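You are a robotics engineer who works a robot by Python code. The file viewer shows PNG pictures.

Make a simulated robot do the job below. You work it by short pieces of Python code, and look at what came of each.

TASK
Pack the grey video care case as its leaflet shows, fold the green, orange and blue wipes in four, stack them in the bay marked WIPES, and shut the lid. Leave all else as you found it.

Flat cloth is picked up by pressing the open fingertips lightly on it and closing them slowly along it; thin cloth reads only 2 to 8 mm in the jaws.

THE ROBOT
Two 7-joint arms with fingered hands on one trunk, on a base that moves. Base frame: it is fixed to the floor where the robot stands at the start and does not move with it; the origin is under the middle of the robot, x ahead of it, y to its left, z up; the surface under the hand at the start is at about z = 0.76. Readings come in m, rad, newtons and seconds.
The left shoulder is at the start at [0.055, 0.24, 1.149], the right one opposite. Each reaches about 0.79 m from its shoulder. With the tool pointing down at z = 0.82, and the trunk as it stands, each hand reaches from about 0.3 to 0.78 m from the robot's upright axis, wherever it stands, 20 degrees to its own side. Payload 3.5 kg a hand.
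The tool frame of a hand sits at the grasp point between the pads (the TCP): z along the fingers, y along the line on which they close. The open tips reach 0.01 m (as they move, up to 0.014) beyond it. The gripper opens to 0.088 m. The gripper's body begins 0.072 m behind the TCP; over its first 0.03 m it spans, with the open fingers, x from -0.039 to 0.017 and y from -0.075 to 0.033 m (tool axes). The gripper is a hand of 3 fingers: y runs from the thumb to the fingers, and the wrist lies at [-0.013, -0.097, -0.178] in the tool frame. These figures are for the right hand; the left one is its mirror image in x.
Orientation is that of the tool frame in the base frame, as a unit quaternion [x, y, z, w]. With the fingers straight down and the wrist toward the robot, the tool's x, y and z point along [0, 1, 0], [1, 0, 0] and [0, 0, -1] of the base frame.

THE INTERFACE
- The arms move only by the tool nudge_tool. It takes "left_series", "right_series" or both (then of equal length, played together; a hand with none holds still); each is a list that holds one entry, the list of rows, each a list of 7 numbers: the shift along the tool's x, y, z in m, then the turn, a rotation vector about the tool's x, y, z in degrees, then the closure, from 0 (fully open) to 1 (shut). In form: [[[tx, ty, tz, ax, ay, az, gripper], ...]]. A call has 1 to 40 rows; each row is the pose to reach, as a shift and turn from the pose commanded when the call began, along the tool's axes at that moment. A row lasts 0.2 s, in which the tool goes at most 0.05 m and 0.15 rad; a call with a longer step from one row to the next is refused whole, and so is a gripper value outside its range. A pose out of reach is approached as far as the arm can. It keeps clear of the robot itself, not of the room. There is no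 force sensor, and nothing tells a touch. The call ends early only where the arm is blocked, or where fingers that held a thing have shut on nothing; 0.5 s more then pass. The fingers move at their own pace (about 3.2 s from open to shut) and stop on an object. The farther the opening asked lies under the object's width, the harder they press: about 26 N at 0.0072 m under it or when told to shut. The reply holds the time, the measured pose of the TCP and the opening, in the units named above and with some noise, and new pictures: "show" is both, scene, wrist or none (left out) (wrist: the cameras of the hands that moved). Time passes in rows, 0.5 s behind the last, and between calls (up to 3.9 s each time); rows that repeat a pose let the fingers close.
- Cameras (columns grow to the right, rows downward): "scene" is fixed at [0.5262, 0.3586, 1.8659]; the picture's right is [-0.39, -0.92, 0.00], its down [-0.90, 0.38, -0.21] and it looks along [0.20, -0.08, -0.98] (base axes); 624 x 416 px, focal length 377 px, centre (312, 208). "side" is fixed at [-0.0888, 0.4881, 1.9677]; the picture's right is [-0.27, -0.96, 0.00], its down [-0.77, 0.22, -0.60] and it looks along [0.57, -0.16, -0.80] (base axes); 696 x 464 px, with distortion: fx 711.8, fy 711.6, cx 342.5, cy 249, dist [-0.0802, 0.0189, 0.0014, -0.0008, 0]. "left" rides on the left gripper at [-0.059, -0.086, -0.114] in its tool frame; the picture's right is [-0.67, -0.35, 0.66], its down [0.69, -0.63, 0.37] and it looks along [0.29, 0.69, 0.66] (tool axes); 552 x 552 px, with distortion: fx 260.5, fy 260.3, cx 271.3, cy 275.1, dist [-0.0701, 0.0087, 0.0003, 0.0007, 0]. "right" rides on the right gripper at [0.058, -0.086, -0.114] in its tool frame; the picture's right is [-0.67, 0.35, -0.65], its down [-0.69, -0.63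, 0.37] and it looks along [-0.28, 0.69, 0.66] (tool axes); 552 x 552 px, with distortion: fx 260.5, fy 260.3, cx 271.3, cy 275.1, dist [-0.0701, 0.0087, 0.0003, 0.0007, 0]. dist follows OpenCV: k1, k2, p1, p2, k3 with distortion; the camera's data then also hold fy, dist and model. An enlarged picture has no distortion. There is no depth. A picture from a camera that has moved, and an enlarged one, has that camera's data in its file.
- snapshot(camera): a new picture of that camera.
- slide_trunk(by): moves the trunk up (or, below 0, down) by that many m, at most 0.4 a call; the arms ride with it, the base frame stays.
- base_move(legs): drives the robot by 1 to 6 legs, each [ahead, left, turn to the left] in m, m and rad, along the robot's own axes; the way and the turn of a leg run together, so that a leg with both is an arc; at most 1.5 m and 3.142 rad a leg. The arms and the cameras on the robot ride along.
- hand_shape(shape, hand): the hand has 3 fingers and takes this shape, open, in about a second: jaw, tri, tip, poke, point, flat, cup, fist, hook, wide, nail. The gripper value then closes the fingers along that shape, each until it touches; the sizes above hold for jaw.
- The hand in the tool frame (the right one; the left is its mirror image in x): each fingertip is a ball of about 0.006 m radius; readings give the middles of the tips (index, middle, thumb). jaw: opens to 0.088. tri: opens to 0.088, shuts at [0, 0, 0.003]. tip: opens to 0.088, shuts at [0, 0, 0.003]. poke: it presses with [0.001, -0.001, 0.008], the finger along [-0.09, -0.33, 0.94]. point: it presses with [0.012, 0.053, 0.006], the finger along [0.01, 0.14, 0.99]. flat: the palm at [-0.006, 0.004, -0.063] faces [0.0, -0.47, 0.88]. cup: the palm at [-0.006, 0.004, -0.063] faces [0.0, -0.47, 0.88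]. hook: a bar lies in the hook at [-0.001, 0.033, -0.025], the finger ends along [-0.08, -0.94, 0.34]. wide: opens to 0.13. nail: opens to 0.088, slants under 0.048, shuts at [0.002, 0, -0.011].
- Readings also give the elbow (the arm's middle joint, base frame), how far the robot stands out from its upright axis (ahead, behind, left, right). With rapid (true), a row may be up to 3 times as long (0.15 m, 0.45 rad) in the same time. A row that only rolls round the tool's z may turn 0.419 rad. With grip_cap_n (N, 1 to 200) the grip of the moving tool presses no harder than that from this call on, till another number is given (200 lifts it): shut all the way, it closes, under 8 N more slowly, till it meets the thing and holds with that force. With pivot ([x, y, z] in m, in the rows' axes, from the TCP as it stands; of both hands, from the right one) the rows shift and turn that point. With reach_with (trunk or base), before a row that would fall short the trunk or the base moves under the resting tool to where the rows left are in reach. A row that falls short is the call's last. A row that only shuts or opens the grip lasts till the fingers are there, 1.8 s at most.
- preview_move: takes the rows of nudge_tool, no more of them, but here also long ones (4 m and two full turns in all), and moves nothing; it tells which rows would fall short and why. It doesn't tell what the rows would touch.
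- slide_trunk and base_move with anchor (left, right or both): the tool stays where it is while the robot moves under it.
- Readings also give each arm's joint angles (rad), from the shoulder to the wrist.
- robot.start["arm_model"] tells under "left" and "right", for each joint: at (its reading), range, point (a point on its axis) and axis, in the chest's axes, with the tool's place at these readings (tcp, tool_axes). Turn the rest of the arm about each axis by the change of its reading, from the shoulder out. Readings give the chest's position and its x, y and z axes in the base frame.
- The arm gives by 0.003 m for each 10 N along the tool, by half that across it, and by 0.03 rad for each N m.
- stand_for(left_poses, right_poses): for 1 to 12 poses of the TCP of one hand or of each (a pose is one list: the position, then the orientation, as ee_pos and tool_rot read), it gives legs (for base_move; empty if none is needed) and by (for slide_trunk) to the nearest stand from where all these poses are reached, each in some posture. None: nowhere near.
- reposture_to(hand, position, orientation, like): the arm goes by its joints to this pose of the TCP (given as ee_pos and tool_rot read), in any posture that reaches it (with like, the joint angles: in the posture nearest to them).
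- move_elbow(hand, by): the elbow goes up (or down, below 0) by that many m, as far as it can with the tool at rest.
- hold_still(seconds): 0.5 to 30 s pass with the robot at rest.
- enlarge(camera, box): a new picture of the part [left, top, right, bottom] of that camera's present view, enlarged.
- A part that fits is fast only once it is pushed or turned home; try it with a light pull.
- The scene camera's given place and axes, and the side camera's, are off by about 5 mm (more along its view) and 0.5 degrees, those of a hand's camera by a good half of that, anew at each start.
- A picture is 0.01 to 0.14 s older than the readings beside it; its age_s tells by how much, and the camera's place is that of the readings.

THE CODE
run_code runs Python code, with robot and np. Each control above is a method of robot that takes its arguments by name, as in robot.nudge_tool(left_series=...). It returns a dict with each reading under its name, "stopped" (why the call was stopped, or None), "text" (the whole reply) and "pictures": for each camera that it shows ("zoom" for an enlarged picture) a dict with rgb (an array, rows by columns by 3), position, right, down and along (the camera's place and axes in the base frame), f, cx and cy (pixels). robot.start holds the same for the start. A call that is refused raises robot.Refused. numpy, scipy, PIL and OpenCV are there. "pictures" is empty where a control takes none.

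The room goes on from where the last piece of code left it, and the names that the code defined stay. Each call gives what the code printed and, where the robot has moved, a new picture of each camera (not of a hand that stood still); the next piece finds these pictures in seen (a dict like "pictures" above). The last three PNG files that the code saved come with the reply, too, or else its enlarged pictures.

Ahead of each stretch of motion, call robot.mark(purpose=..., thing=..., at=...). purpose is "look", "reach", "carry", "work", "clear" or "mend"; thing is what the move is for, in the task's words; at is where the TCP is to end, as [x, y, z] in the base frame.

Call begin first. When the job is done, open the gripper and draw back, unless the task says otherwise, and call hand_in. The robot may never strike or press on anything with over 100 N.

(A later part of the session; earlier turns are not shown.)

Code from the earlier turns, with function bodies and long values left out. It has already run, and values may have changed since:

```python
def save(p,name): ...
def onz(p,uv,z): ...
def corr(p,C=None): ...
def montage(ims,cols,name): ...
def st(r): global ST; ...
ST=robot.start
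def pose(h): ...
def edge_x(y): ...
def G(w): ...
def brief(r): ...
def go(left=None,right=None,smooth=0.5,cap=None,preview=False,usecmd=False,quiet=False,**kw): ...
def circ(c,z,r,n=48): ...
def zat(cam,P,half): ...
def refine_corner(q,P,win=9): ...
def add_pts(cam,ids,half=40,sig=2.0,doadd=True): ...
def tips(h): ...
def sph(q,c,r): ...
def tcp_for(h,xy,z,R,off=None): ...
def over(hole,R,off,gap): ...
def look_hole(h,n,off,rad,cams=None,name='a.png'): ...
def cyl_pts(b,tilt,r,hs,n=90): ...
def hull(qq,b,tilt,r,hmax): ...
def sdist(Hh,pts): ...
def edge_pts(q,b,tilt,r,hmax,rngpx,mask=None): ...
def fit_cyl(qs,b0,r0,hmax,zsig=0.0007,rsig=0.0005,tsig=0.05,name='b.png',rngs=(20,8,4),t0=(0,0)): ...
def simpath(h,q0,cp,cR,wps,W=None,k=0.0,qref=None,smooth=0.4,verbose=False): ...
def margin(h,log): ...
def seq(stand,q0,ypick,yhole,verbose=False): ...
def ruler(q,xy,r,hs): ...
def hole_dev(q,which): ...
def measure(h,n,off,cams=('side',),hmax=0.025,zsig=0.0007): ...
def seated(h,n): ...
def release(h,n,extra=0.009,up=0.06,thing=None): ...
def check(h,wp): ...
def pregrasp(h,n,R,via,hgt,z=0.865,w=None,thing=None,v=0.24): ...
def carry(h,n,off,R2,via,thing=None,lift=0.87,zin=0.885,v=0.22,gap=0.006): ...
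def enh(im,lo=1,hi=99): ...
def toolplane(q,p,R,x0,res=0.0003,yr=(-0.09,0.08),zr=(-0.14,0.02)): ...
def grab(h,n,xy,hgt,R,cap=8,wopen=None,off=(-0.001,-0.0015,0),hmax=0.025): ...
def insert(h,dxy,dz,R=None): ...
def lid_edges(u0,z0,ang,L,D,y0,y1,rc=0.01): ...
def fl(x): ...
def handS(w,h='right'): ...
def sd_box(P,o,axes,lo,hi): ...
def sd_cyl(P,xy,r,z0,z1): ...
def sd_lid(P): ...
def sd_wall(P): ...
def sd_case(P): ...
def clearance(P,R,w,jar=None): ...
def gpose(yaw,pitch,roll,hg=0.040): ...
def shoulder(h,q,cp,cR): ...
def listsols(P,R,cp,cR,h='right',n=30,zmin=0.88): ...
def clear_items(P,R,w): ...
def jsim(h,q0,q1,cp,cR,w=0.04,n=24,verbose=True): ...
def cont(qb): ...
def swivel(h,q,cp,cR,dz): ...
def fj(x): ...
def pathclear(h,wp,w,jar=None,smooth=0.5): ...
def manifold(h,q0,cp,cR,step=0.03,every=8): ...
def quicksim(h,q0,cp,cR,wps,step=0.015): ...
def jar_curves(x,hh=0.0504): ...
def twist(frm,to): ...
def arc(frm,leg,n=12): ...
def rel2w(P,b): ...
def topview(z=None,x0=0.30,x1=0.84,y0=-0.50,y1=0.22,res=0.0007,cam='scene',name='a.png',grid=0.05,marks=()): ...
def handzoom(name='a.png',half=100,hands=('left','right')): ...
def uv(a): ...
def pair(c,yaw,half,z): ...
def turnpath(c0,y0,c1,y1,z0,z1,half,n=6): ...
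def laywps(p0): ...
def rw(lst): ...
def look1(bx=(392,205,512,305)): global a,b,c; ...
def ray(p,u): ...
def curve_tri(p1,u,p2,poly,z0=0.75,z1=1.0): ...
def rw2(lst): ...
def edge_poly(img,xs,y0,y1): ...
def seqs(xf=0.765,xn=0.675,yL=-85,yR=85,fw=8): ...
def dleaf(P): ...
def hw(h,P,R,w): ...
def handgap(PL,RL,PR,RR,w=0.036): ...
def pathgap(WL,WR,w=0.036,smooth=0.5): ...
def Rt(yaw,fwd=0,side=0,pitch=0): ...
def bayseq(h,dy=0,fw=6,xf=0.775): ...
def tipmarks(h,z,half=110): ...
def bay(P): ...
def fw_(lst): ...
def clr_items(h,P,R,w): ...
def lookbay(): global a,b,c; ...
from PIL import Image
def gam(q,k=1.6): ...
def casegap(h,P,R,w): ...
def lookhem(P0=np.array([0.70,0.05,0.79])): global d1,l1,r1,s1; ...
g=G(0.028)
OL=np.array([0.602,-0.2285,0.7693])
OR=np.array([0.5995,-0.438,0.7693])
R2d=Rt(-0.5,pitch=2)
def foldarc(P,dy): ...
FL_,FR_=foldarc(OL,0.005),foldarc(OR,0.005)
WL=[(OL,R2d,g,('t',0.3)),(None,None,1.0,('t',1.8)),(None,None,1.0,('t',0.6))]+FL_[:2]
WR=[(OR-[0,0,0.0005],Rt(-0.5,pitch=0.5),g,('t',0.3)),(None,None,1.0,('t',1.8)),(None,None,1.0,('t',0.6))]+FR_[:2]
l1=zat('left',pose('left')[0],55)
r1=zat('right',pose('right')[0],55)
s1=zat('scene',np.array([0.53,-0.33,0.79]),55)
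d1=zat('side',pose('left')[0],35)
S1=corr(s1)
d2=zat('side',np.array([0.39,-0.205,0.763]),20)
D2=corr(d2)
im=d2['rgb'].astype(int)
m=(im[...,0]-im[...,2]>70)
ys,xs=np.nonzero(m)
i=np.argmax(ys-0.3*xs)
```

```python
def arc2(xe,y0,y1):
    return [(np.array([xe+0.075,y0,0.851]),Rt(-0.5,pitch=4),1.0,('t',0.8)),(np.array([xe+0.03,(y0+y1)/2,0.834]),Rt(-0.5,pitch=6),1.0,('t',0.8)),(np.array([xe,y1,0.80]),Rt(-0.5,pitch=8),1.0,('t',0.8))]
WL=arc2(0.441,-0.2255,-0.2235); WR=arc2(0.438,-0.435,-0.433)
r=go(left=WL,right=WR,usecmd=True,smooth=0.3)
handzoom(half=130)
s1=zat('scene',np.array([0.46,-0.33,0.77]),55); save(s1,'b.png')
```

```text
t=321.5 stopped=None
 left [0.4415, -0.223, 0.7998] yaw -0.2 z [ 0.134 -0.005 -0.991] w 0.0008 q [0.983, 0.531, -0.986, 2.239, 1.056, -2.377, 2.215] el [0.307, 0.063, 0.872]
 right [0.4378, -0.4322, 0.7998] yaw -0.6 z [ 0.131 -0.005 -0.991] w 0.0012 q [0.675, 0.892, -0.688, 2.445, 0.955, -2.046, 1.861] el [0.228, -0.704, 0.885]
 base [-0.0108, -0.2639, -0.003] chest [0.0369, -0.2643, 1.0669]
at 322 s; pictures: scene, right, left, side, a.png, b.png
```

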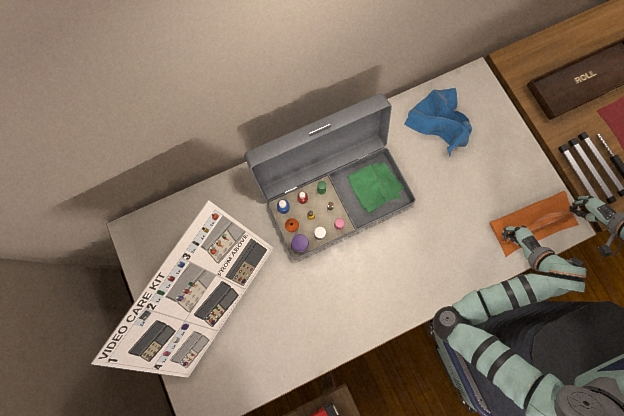

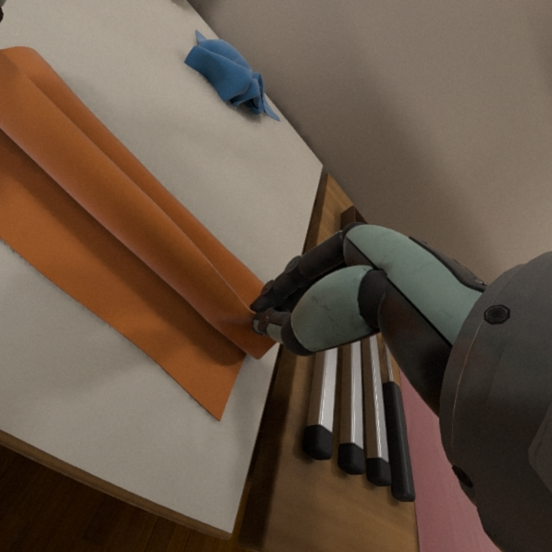

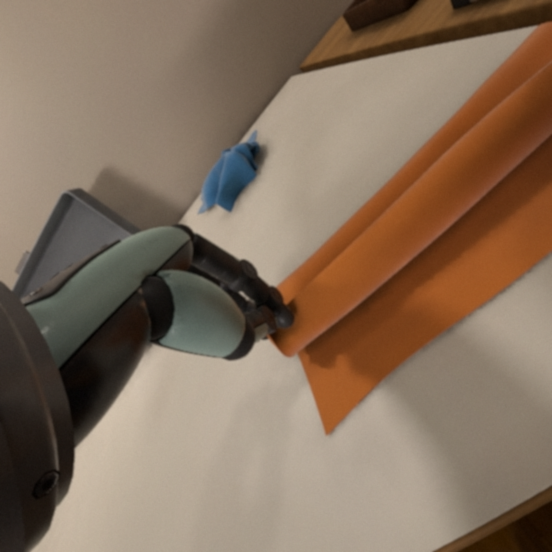

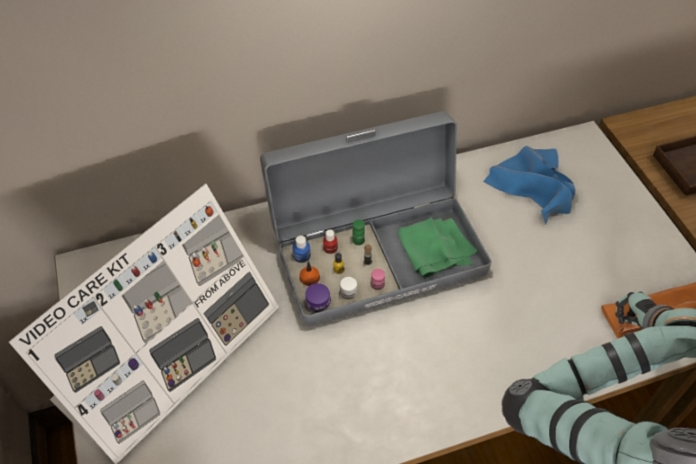

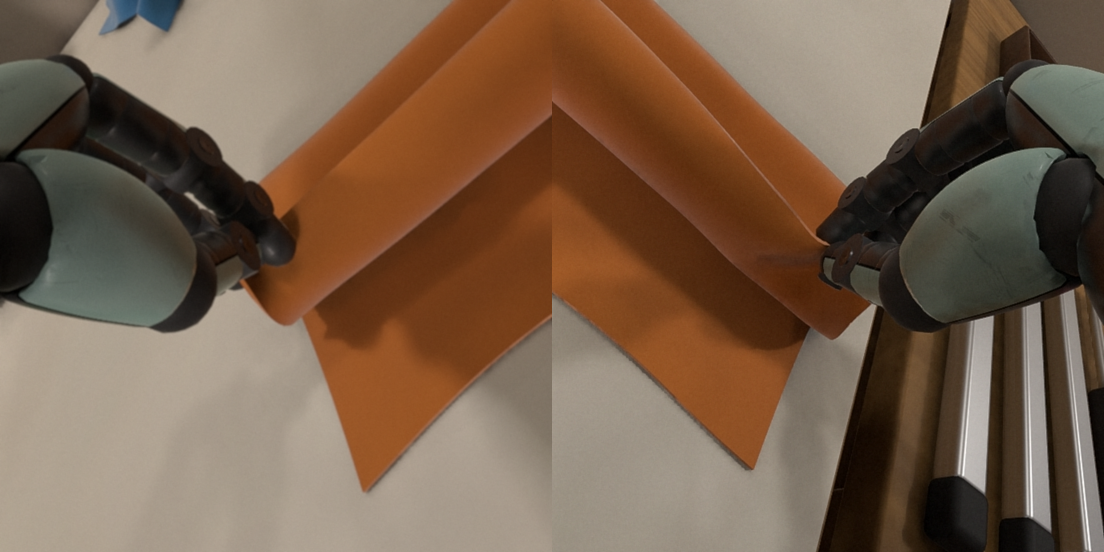

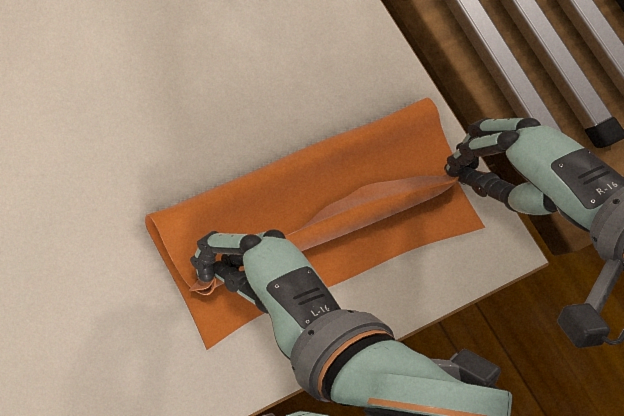

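```python
S1=corr(s1)
for n,u,z in (('NL',(207,349),0.763),('NR',(485,227),0.763),('fold L',(146,216),0.77),('fold R',(431,97),0.77),('fold mid',(290,151),0.77),('near mid',(380,260),0.763),('tail mid',(355,187),0.79),('belly L',(195,293),0.785)):
    print(n,np.round(onz(S1,u,z),4))
d1=zat('side',np.array([0.46,-0.21,0.78]),32); save(d1,'c.png')
s2=zat('scene',np.array([0.45,-0.215,0.78]),22); save(s2,'a.png')
```

```text
NL [ 0.3943 -0.2035  0.763 ]
NR [ 0.3931 -0.4525  0.763 ]
fold L [ 0.5049 -0.2068  0.77  ]
fold R [ 0.5015 -0.4633  0.77  ]
fold mid [ 0.5067 -0.3372  0.77  ]
near mid [ 0.4025 -0.3627  0.763 ]
tail mid [ 0.4625 -0.3566  0.79  ]
belly L [ 0.4379 -0.2048  0.785 ]
at 322 s; pictures: c.png, a.png
```

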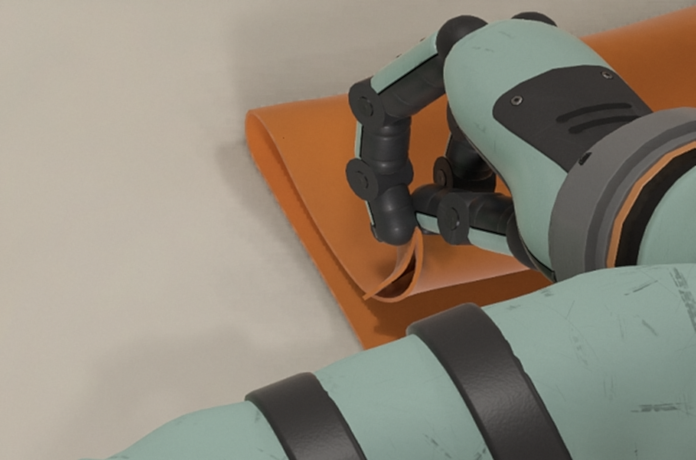

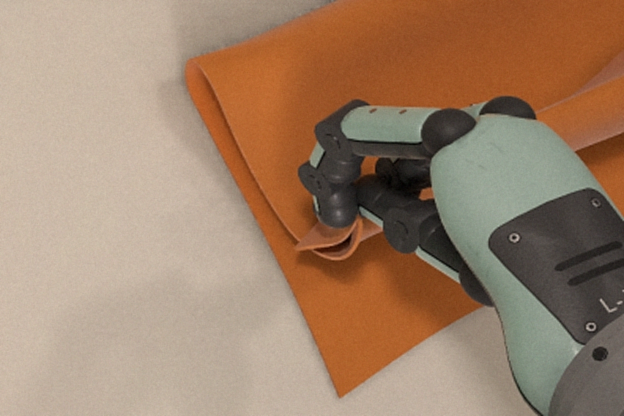

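```python
R8=Rt(-0.5,pitch=8)
def two(lst):
    L=[(np.array([x,-0.2235,z]),R8,gg,('t',t)) for x,z,gg,t in lst]; R=[(np.array([x-0.001,-0.4305,z]),R8,gg,('t',t)) for x,z,gg,t in lst]; return L,R
WL,WR=two([(0.455,0.812,1.0,0.5),(0.463,0.806,1.0,0.4),(0.460,0.790,1.0,0.6)])
r=go(left=WL,right=WR,usecmd=True,smooth=0.3)
s1=zat('scene',np.array([0.46,-0.33,0.77]),55); save(s1,'b.png')
d1=zat('side',np.array([0.46,-0.21,0.78]),32); save(d1,'c.png')
```

```text
t=324.1 stopped=None
 left [0.4605, -0.2223, 0.7897] yaw -0.4 z [ 0.141 -0.    -0.99 ] w 0.0008 q [1.007, 0.557, -1.009, 2.171, 0.979, -2.238, 2.138] el [0.312, 0.068, 0.881]
 right [0.4593, -0.4299, 0.7899] yaw -0.6 z [ 0.141 -0.001 -0.99 ] w 0.0012 q [0.691, 0.874, -0.7, 2.36, 0.887, -1.944, 1.792] el [0.232, -0.7, 0.883]
 base [-0.0108, -0.2639, -0.003] chest [0.0368, -0.2642, 1.0673]
at 324 s; pictures: scene, right, left, side, b.png, c.png
```

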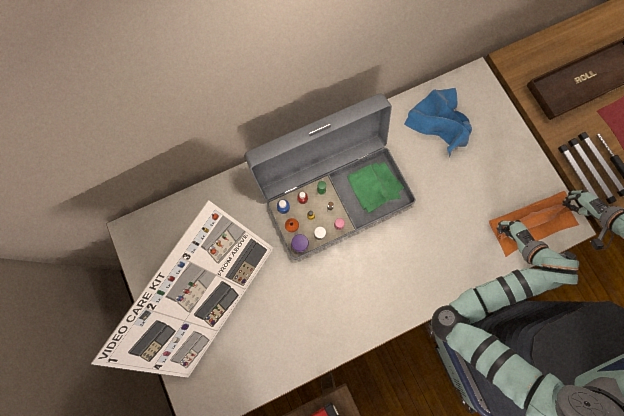

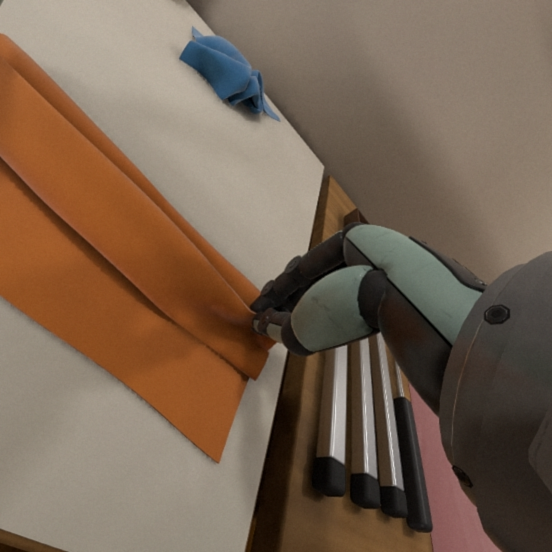

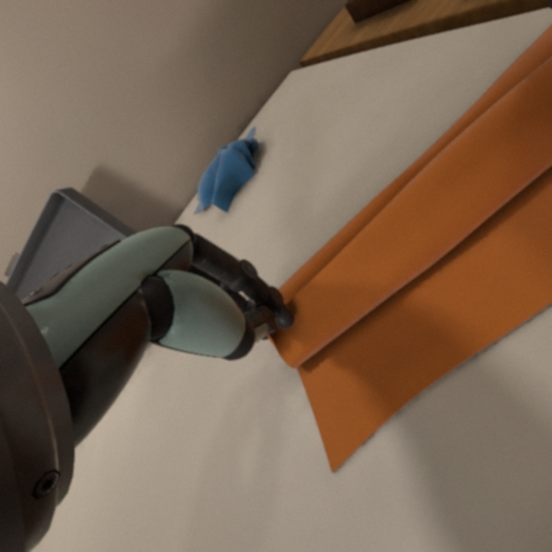

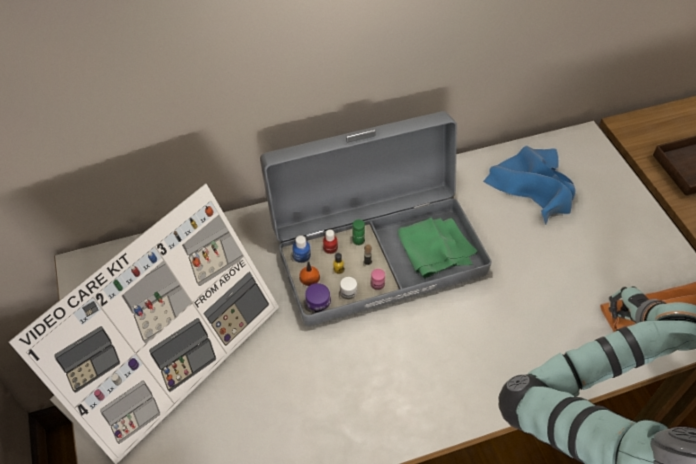

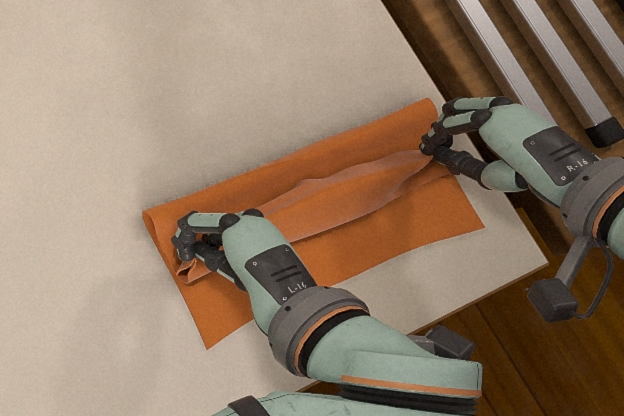

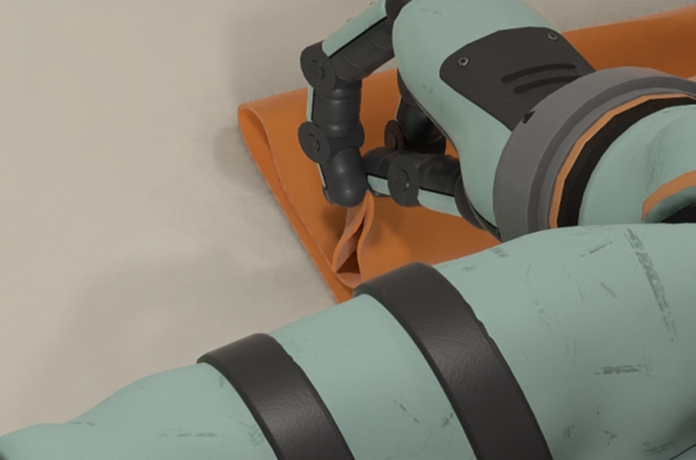

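```python
WL,WR=two([(0.478,0.822,1.0,0.6),(0.512,0.848,1.0,0.7),(0.528,0.842,1.0,0.4),(0.494,0.826,1.0,0.7),(0.464,0.801,1.0,0.7)])
robot.mark(purpose='mend',thing='orange wipe',at=[0.464,-0.2235,0.80])
r=go(left=WL,right=WR,usecmd=True,smooth=0.3)
s1=zat('scene',np.array([0.46,-0.33,0.77]),55); save(s1,'b.png')
d1=zat('side',np.array([0.46,-0.21,0.78]),32); save(d1,'c.png')
```

```text
t=327.8 stopped=None
 left [0.4645, -0.2232, 0.8008] yaw -0.4 z [ 0.141 -0.    -0.99 ] w 0.0008 q [1.021, 0.548, -0.977, 2.171, 1.021, -2.271, 2.138] el [0.315, 0.065, 0.883]
 right [0.4628, -0.4297, 0.8007] yaw -0.6 z [ 0.142  0.001 -0.99 ] w 0.0012 q [0.717, 0.876, -0.681, 2.365, 0.937, -1.977, 1.803] el [0.238, -0.699, 0.887]
 base [-0.0107, -0.2638, -0.003] chest [0.0369, -0.2643, 1.067]
at 328 s; pictures: scene, right, left, side, b.png, c.png
```

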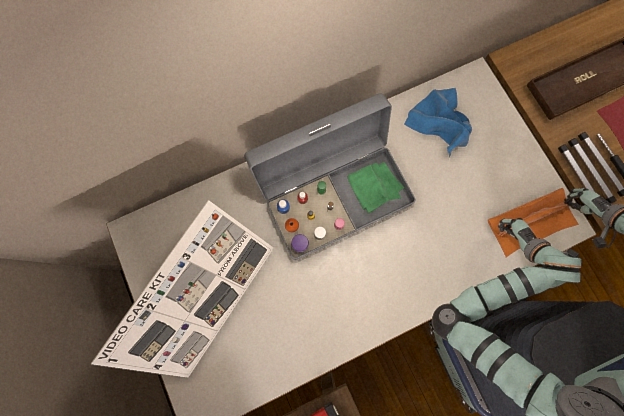

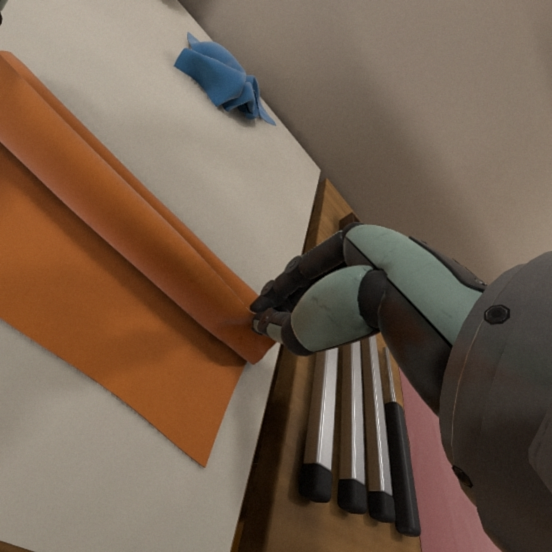

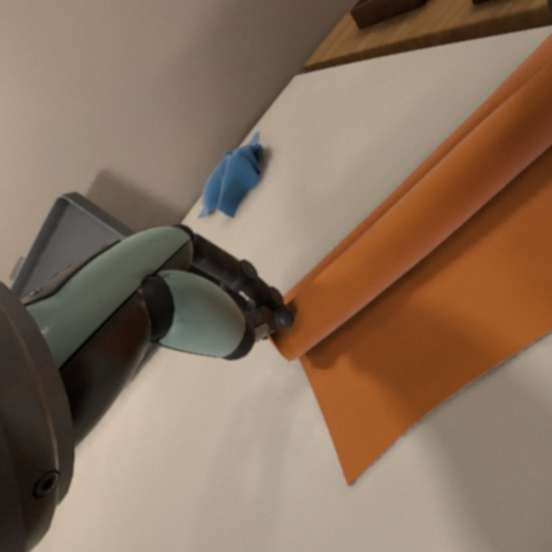

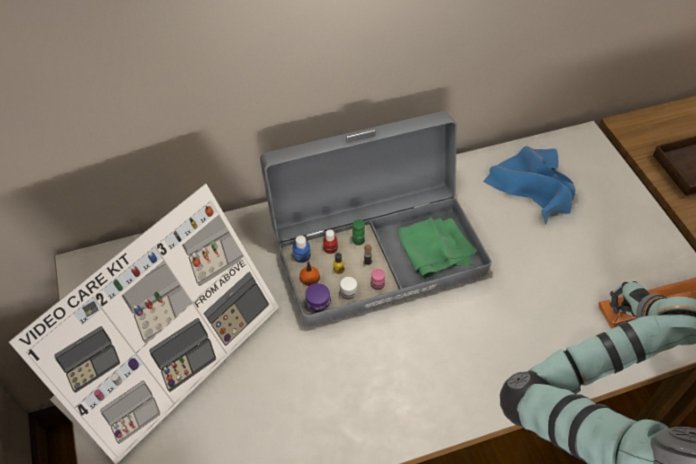

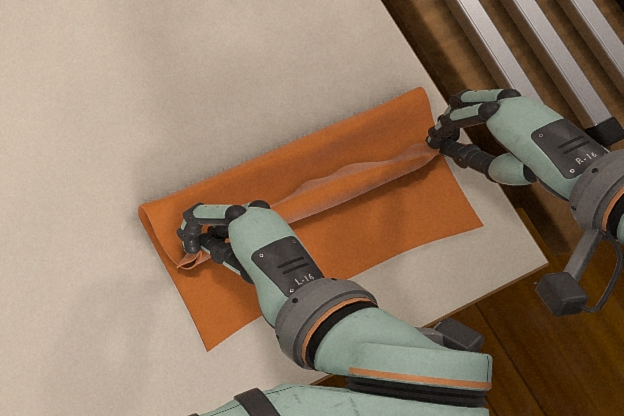

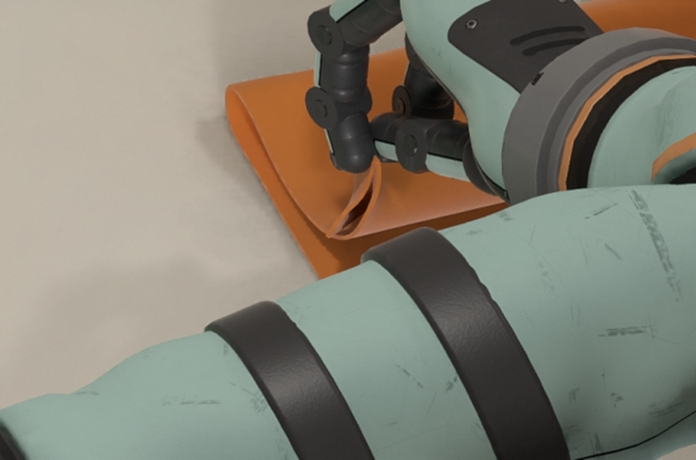

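```python
g=G(0.026)
WL,WR=two([(0.449,0.794,1.0,0.5),(0.438,0.784,1.0,0.5),(0.432,0.784,G(0.014),0.8),(0.418,0.785,g,0.7),(0.412,0.80,g,0.4),(0.43,0.85,g,0.8)])
robot.mark(purpose='clear',thing='orange wipe',at=[0.43,-0.2235,0.85])
check('right',WR)
r=go(left=WL,right=WR,usecmd=True,smooth=0.2)
topview(0.765,0.34,0.60,-0.50,-0.16,0.0005,'scene','a.png')
```

```text
sim [ 0.75  0.86 -0.58  2.49  1.23 -2.31  1.99] err 0.0098 (0.02, 4) elbow zmin 0.877
t=332.4 stopped=None
 left [0.4312, -0.2222, 0.8489] yaw -0.4 z [ 0.14  -0.002 -0.99 ] w 0.0261 q [0.937, 0.387, -0.798, 2.318, 1.377, -2.845, 2.384] el [0.299, 0.028, 0.851]
 right [0.4288, -0.4294, 0.8498] yaw -0.3 z [ 0.143 -0.002 -0.99 ] w 0.025 q [0.483, 0.166, -0.206, 2.52, 0.946, -2.56, 1.365] el [0.179, -0.533, 0.773]
 base [-0.0108, -0.2639, -0.003] chest [0.0369, -0.2639, 1.0663]
at 332 s; pictures: scene, right, left, side, a.png
```

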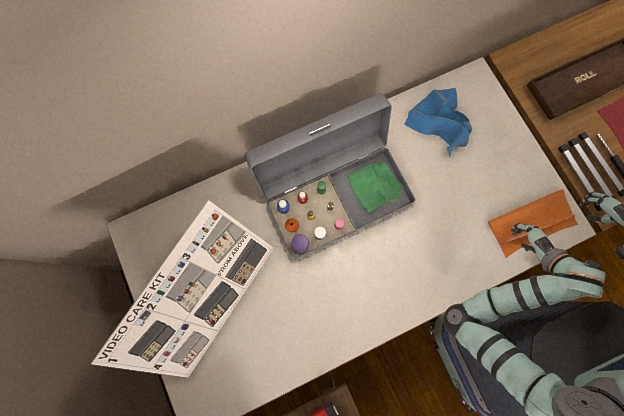

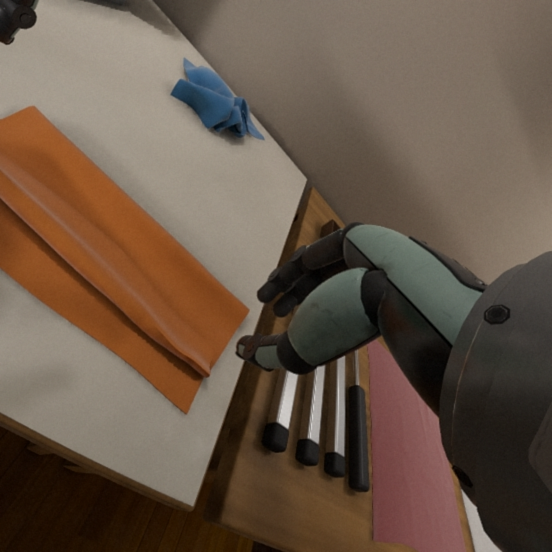

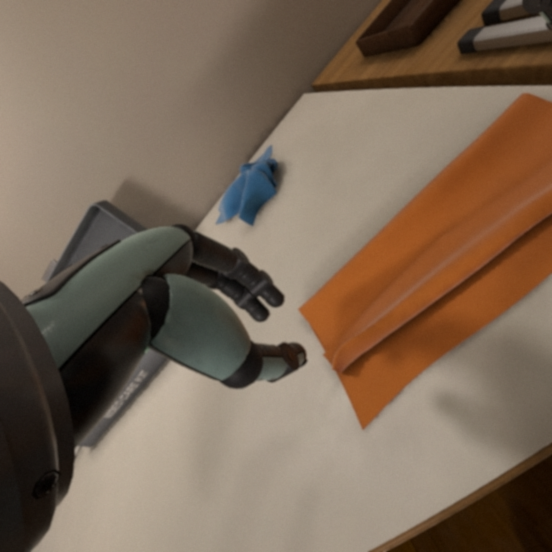

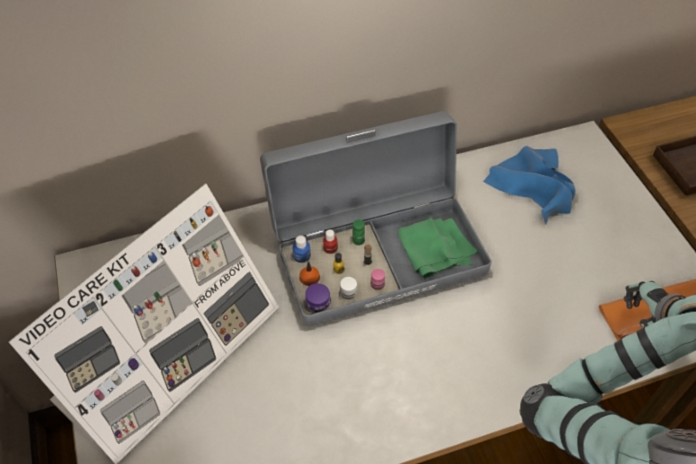

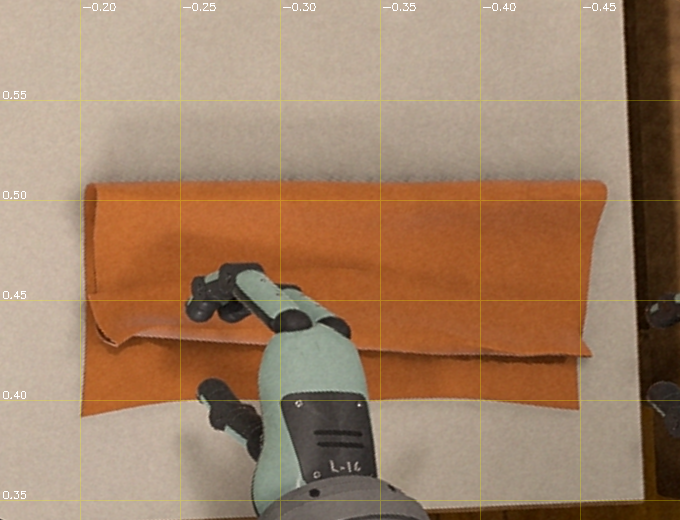

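```python
l1=zat('left',np.array([0.44,-0.25,0.77]),80); r1=zat('right',np.array([0.44,-0.42,0.77]),80)
montage([gam(l1,1.6),gam(r1,1.6)],2,'a.png')
s1=zat('scene',np.array([0.45,-0.33,0.77]),42); Image.fromarray(gam(s1,1.4)).save('b.png')
d1=zat('side',np.array([0.45,-0.22,0.77]),26); save(d1,'c.png')
```

```text
at 332 s; pictures: a.png, b.png, c.png
```

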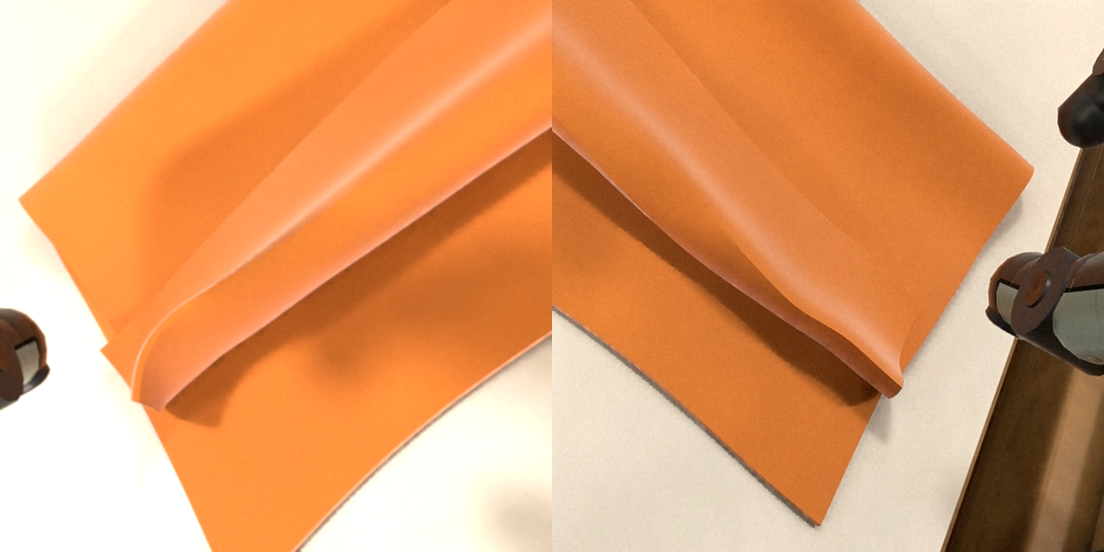

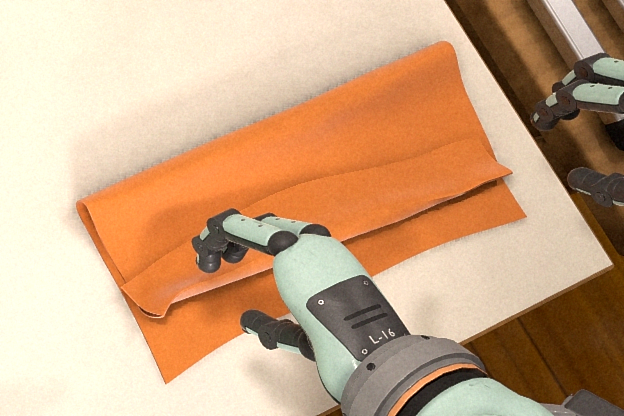

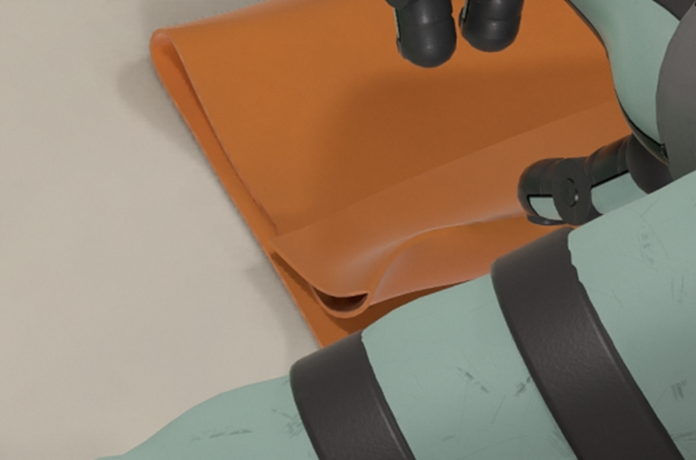

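```python
robot.mark(purpose='mend',thing='orange wipe',at=[0.462,-0.235,0.782])
r=robot.move_elbow(hand='right',by=0.17); st(r); brief(r)
r=robot.move_elbow(hand='left',by=0.09); st(r); brief(r)
Rs=Rt(-0.5,pitch=-15)
def stroke(y):
    return [(np.array([0.462,y,0.812]),Rs,None,('t',1.0)),(np.array([0.462,y,0.784]),Rs,None,('t',0.5)),(np.array([0.450,y,0.7815]),Rs,None,('t',0.4)),
            (np.array([0.385,y,0.7815]),Rs,None,('t',1.8)),(np.array([0.378,y,0.795]),Rs,None,('t',0.4))]
check('left',stroke(-0.233)); check('right',stroke(-0.427))
print(pathgap(stroke(-0.233),stroke(-0.427),0.026))
```

```text
t=333.1 stopped=None
 left [0.4313, -0.2227, 0.8489] yaw -0.4 z [ 0.141 -0.    -0.99 ] w 0.0261 q [0.937, 0.389, -0.799, 2.318, 1.372, -2.84, 2.382] el [0.299, 0.028, 0.851]
 right [0.4292, -0.4299, 0.8494] yaw -0.4 z [ 0.144 -0.006 -0.99 ] w 0.025 q [0.524, 0.346, -0.281, 2.52, 1.075, -2.571, 1.58] el [0.196, -0.581, 0.789]
 base [-0.0108, -0.2638, -0.003] chest [0.037, -0.2644, 1.0666]
t=334.0 stopped=None
 left [0.4304, -0.2226, 0.8491] yaw -0.3 z [ 0.143 -0.002 -0.99 ] w 0.0261 q [1.204, 0.6, -1.042, 2.328, 1.44, -2.59, 2.559] el [0.348, 0.063, 0.932]
 right [0.4292, -0.4297, 0.8496] yaw -0.3 z [ 0.143 -0.005 -0.99 ] w 0.025 q [0.522, 0.349, -0.279, 2.519, 1.072, -2.557, 1.574] el [0.195, -0.583, 0.79]
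 base [-0.0108, -0.2639, -0.003] chest [0.0366, -0.264, 1.0673]
sim [ 1.16  0.57 -1.04  2.21  1.68 -2.43  2.51] err 0.0 (0.21, 4) elbow zmin 0.903
sim [ 0.6   0.61 -0.43  2.41  1.8  -2.83  2.22] err 0.0108 (0.02, 4) elbow zmin 0.787
0.036
at 334 s; pictures: scene, side
```

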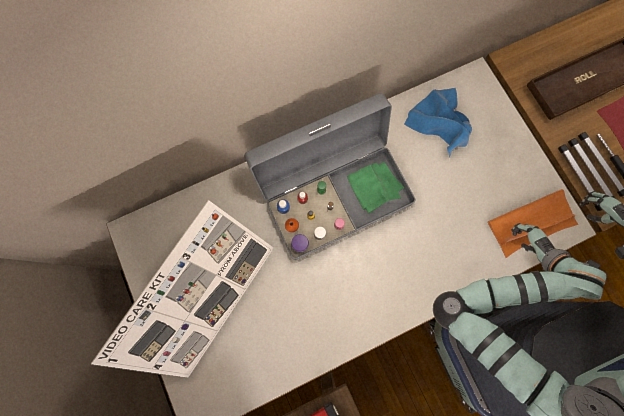

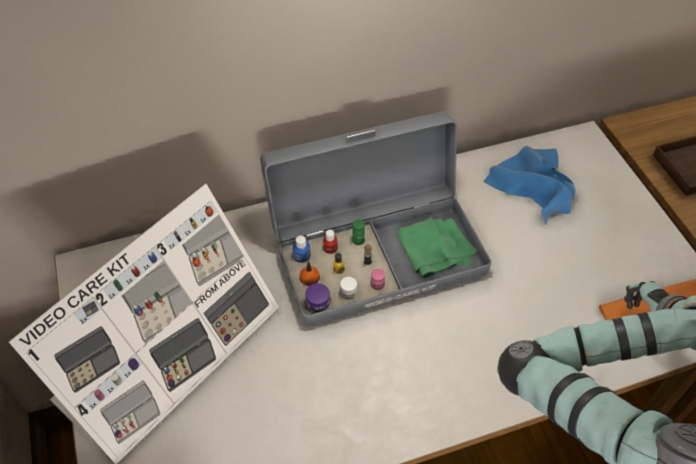

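```python
SL,SR=stroke(-0.233),stroke(-0.427)
r=go(left=SL[:1],right=SR[:1])
r=robot.move_elbow(hand='right',by=0.14); st(r); brief(r)
check('left',SL[1:]); check('right',SR[1:])
print(np.round(tips('left'),4),np.round(tips('right'),4))
```

```text
t=336.0 stopped=None
 left [0.4615, -0.233, 0.8121] yaw -0.7 z [-0.262  0.003 -0.965] w 0.0261 q [1.194, 0.536, -0.881, 1.957, 1.62, -2.335, 2.171] el [0.35, 0.048, 0.925]
 right [0.4622, -0.4266, 0.8116] yaw -0.7 z [-0.259  0.003 -0.966] w 0.025 q [0.757, 0.522, -0.326, 2.135, 1.707, -2.738, 1.963] el [0.262, -0.615, 0.84]
 base [-0.0108, -0.2638, -0.003] chest [0.0373, -0.2641, 1.0666]
t=337.1 stopped=None
 left [0.4619, -0.233, 0.8123] yaw -0.6 z [-0.261  0.004 -0.965] w 0.0261 q [1.194, 0.536, -0.881, 1.957, 1.618, -2.335, 2.171] el [0.35, 0.048, 0.925]
 right [0.4621, -0.4265, 0.8123] yaw -0.8 z [-0.258  0.002 -0.966] w 0.025 q [1.105, 1.019, -0.867, 2.157, 1.585, -1.958, 1.897] el [0.301, -0.701, 0.978]
 base [-0.0108, -0.2638, -0.003] chest [0.0376, -0.2642, 1.0669]
sim [ 1.17  0.57 -1.05  2.22  1.69 -2.44  2.51] err 0.0 (0.3, 4) elbow zmin 0.901
sim [ 1.01  1.08 -0.94  2.44  1.53 -2.02  2.13] err 0.0 (0.07, 4) elbow zmin 0.957
[[ 0.4791 -0.2378  0.804 ]
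 [ 0.4803 -0.2239  0.8042]
 [ 0.4427 -0.2329  0.8163]] [[ 0.4793 -0.4221  0.805 ]
 [ 0.4794 -0.4374  0.8048]
 [ 0.4429 -0.4264  0.8141]]
at 337 s; pictures: scene, right, left, side
```

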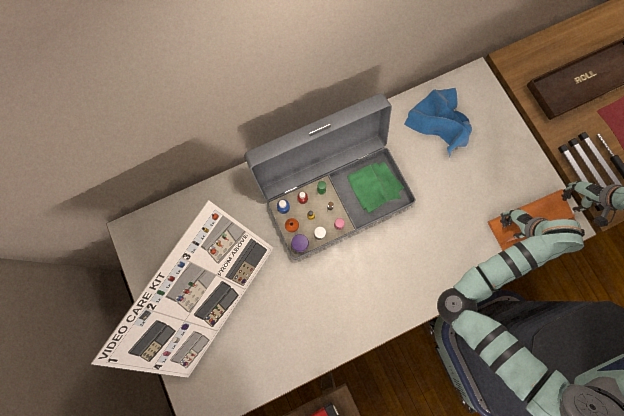

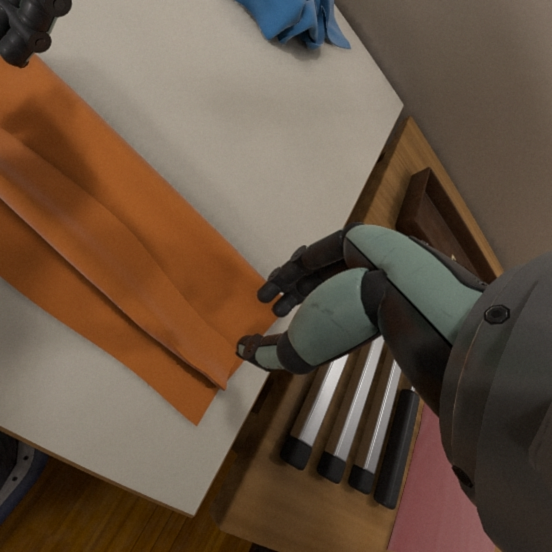

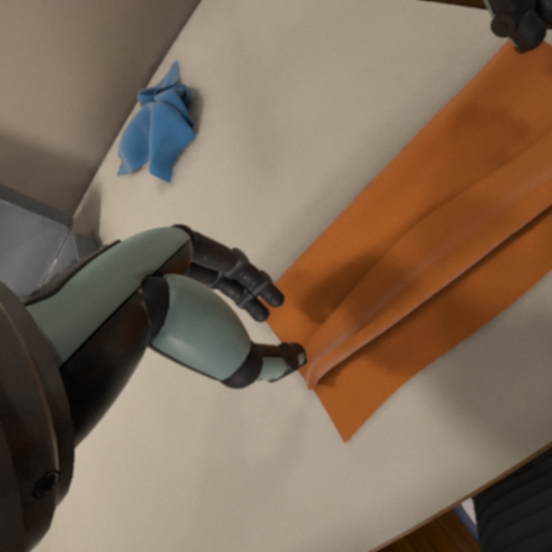

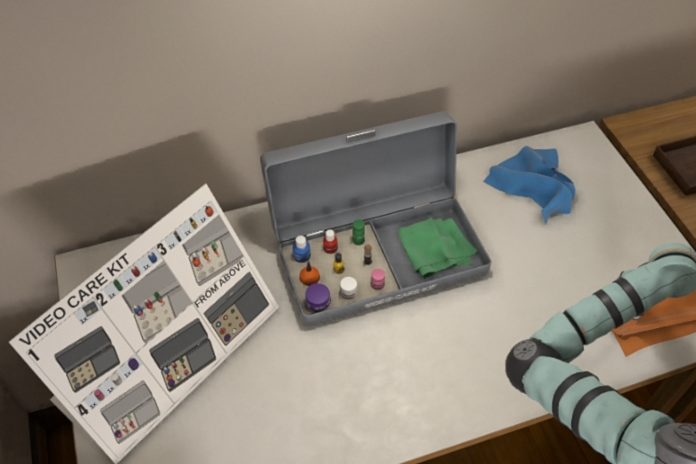

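```python
def st_(y,z,xs): return [(np.array([x,y,zz if zz else z]),Rs,None,('t',t)) for x,zz,t in xs]
WL=st_(-0.233,0.7792,[(0.460,0.784,0.6),(0.450,None,0.4),(0.41,None,1.1)]); WR=st_(-0.427,0.7784,[(0.458,0.784,0.6),(0.448,None,0.4),(0.408,None,1.1)])
r=go(left=WL,right=WR,smooth=0.2)
print(np.round(tips('left'),4),np.round(tips('right'),4))
handzoom(half=130)
s1=zat('scene',np.array([0.45,-0.33,0.77]),42); Image.fromarray(gam(s1,1.4)).save('b.png')
```

```text
t=339.8 stopped=None
 left [0.4101, -0.2329, 0.7796] yaw -0.3 z [-0.261  0.004 -0.965] w 0.0261 q [1.119, 0.552, -0.993, 2.107, 1.567, -2.354, 2.33] el [0.335, 0.057, 0.906]
 right [0.4074, -0.4278, 0.7791] yaw -0.3 z [-0.261  0.001 -0.965] w 0.025 q [0.986, 1.051, -0.922, 2.328, 1.464, -1.951, 2.002] el [0.278, -0.715, 0.96]
 base [-0.0108, -0.2639, -0.003] chest [0.0371, -0.2643, 1.0669]
[[ 0.4273 -0.2376  0.7713]
 [ 0.4285 -0.2237  0.7715]
 [ 0.3909 -0.2329  0.7836]] [[ 0.4245 -0.4232  0.7718]
 [ 0.4248 -0.4385  0.7715]
 [ 0.3882 -0.4279  0.781 ]]
at 340 s; pictures: scene, right, left, side, a.png, b.png
```

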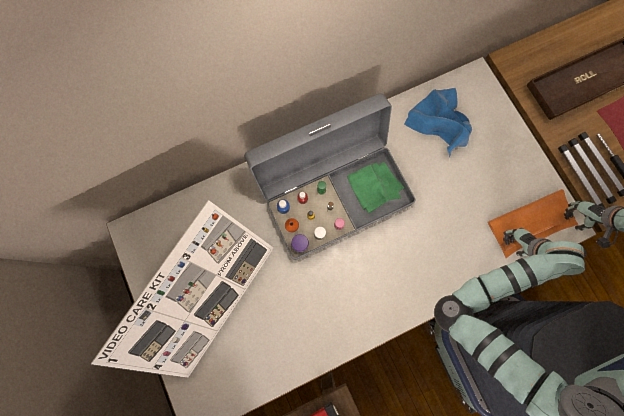

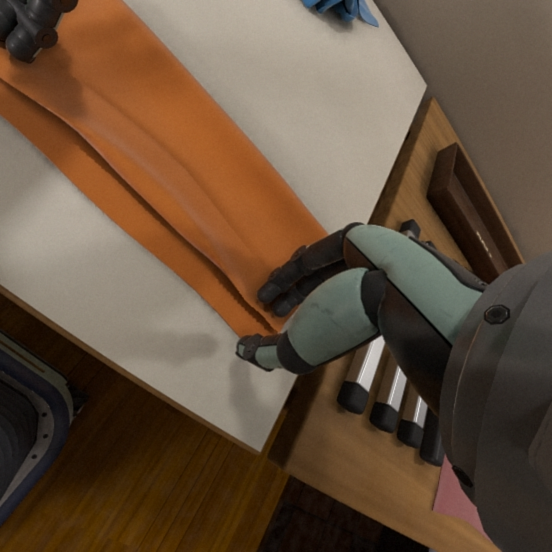

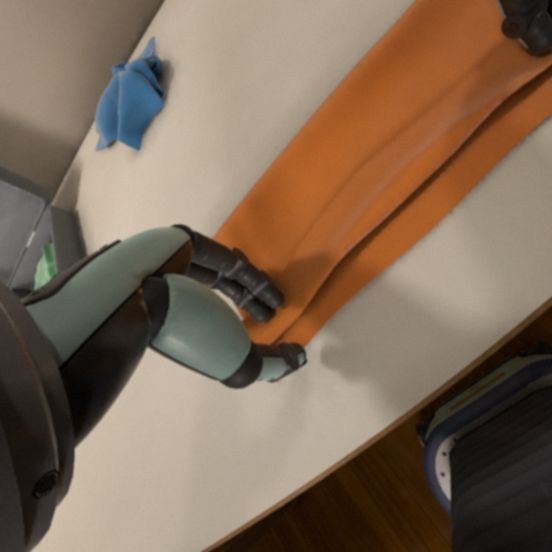

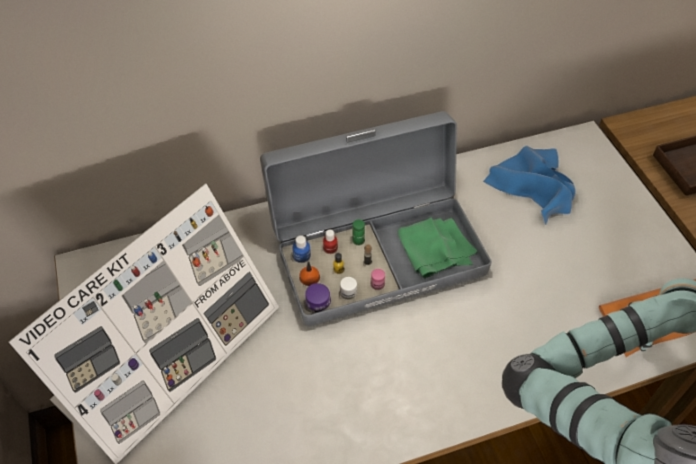

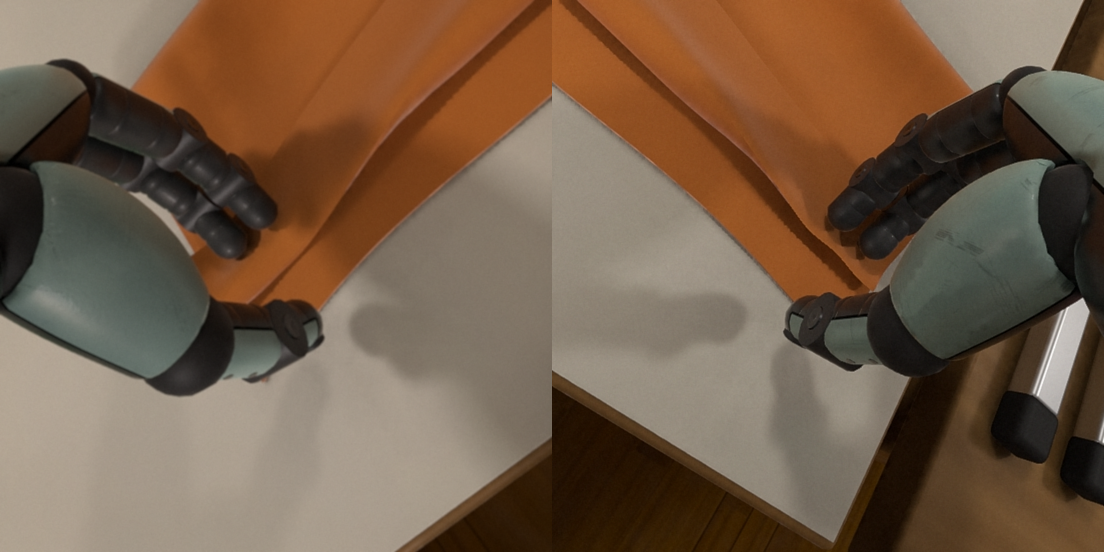

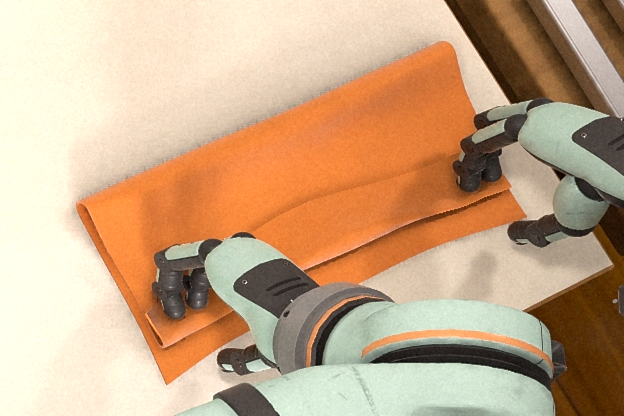

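```python
Rs2=Rt(-0.5,pitch=-20)
WL=[(np.array([0.367,-0.233,0.7802]),Rs2,None,('t',1.3)),(np.array([0.364,-0.233,0.80]),Rs2,None,('t',0.5)),(np.array([0.42,-0.233,0.84]),Rt(-10,pitch=-10),None,('t',0.9))]
WR=[(np.array([0.365,-0.427,0.7793]),Rs2,None,('t',1.3)),(np.array([0.364,-0.427,0.80]),Rs2,None,('t',0.5)),(np.array([0.42,-0.44,0.84]),Rt(15,pitch=-10),None,('t',0.9))]
check('left',WL); check('right',WR)
r=go(left=WL,right=WR,usecmd=True,smooth=0.2)
topview(0.765,0.34,0.60,-0.50,-0.16,0.0005,'scene','a.png')
```

```text
sim [ 1.19  0.59 -0.89  2.18  1.65 -2.39  2.19] err 0.0 (0.31, 4) elbow zmin 0.907
sim [ 0.99  1.16 -0.74  2.38  1.55 -1.83  1.63] err 0.0 (0.09, 4) elbow zmin 0.96
t=343.3 stopped=None
 left [0.4196, -0.2333, 0.8406] yaw -9.9 z [-0.17   0.032 -0.985] w 0.0261 q [1.199, 0.579, -0.894, 2.192, 1.674, -2.416, 2.225] el [0.3489, 0.059, 0.932]
 right [0.4206, -0.4409, 0.84] yaw 15.1 z [-0.169 -0.041 -0.985] w 0.025 q [0.986, 1.171, -0.724, 2.384, 1.557, -1.82, 1.623] el [0.264, -0.738, 0.991]
 base [-0.0108, -0.2639, -0.003] chest [0.0371, -0.2645, 1.0672]
at 343 s; pictures: scene, right, left, side, a.png
```

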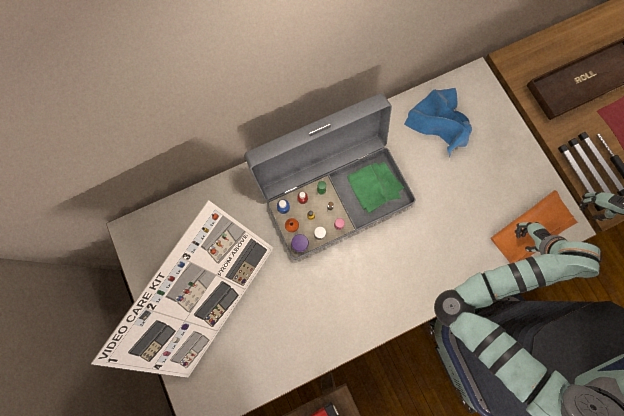

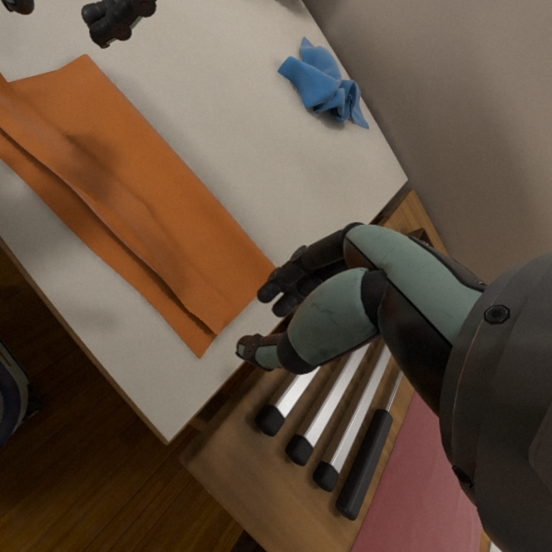

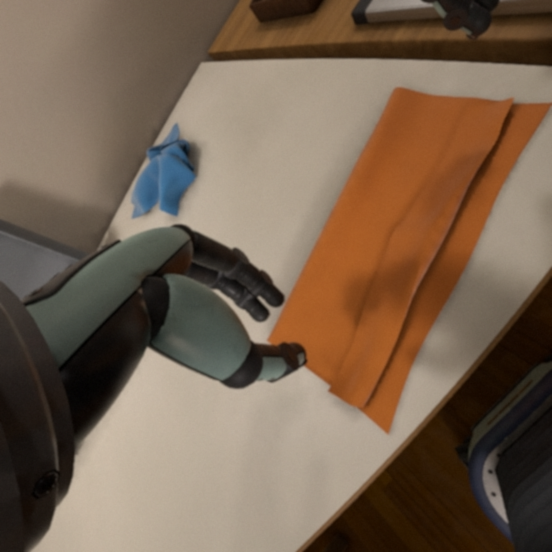

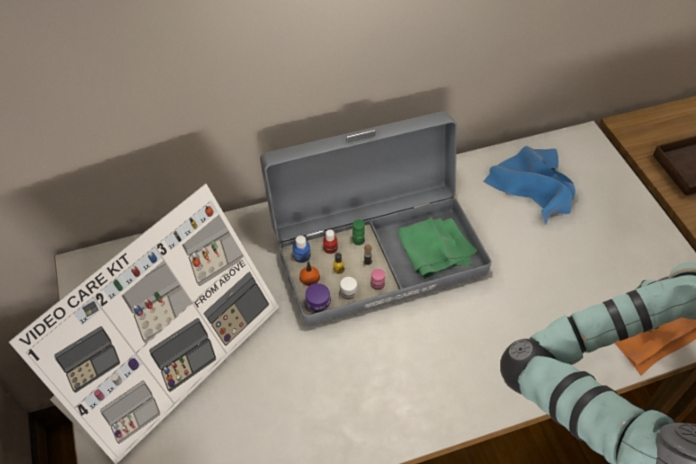

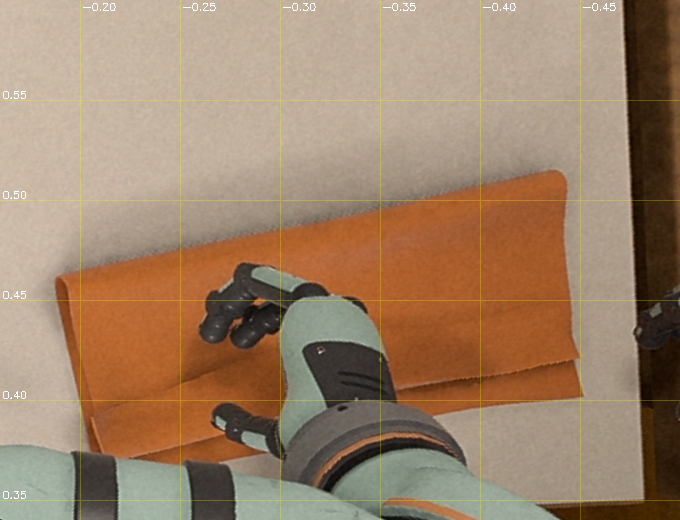

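```python
def topv(cam,z,x0,x1,y0,y1,res=0.0004,name='a.png'):
    topview(z,x0,x1,y0,y1,res,cam,name)
topv('left',0.766,0.33,0.53,-0.47,-0.17,name='a.png')
topv('right',0.766,0.33,0.53,-0.47,-0.17,name='b.png')
```

```text
at 343 s; pictures: a.png, b.png
```

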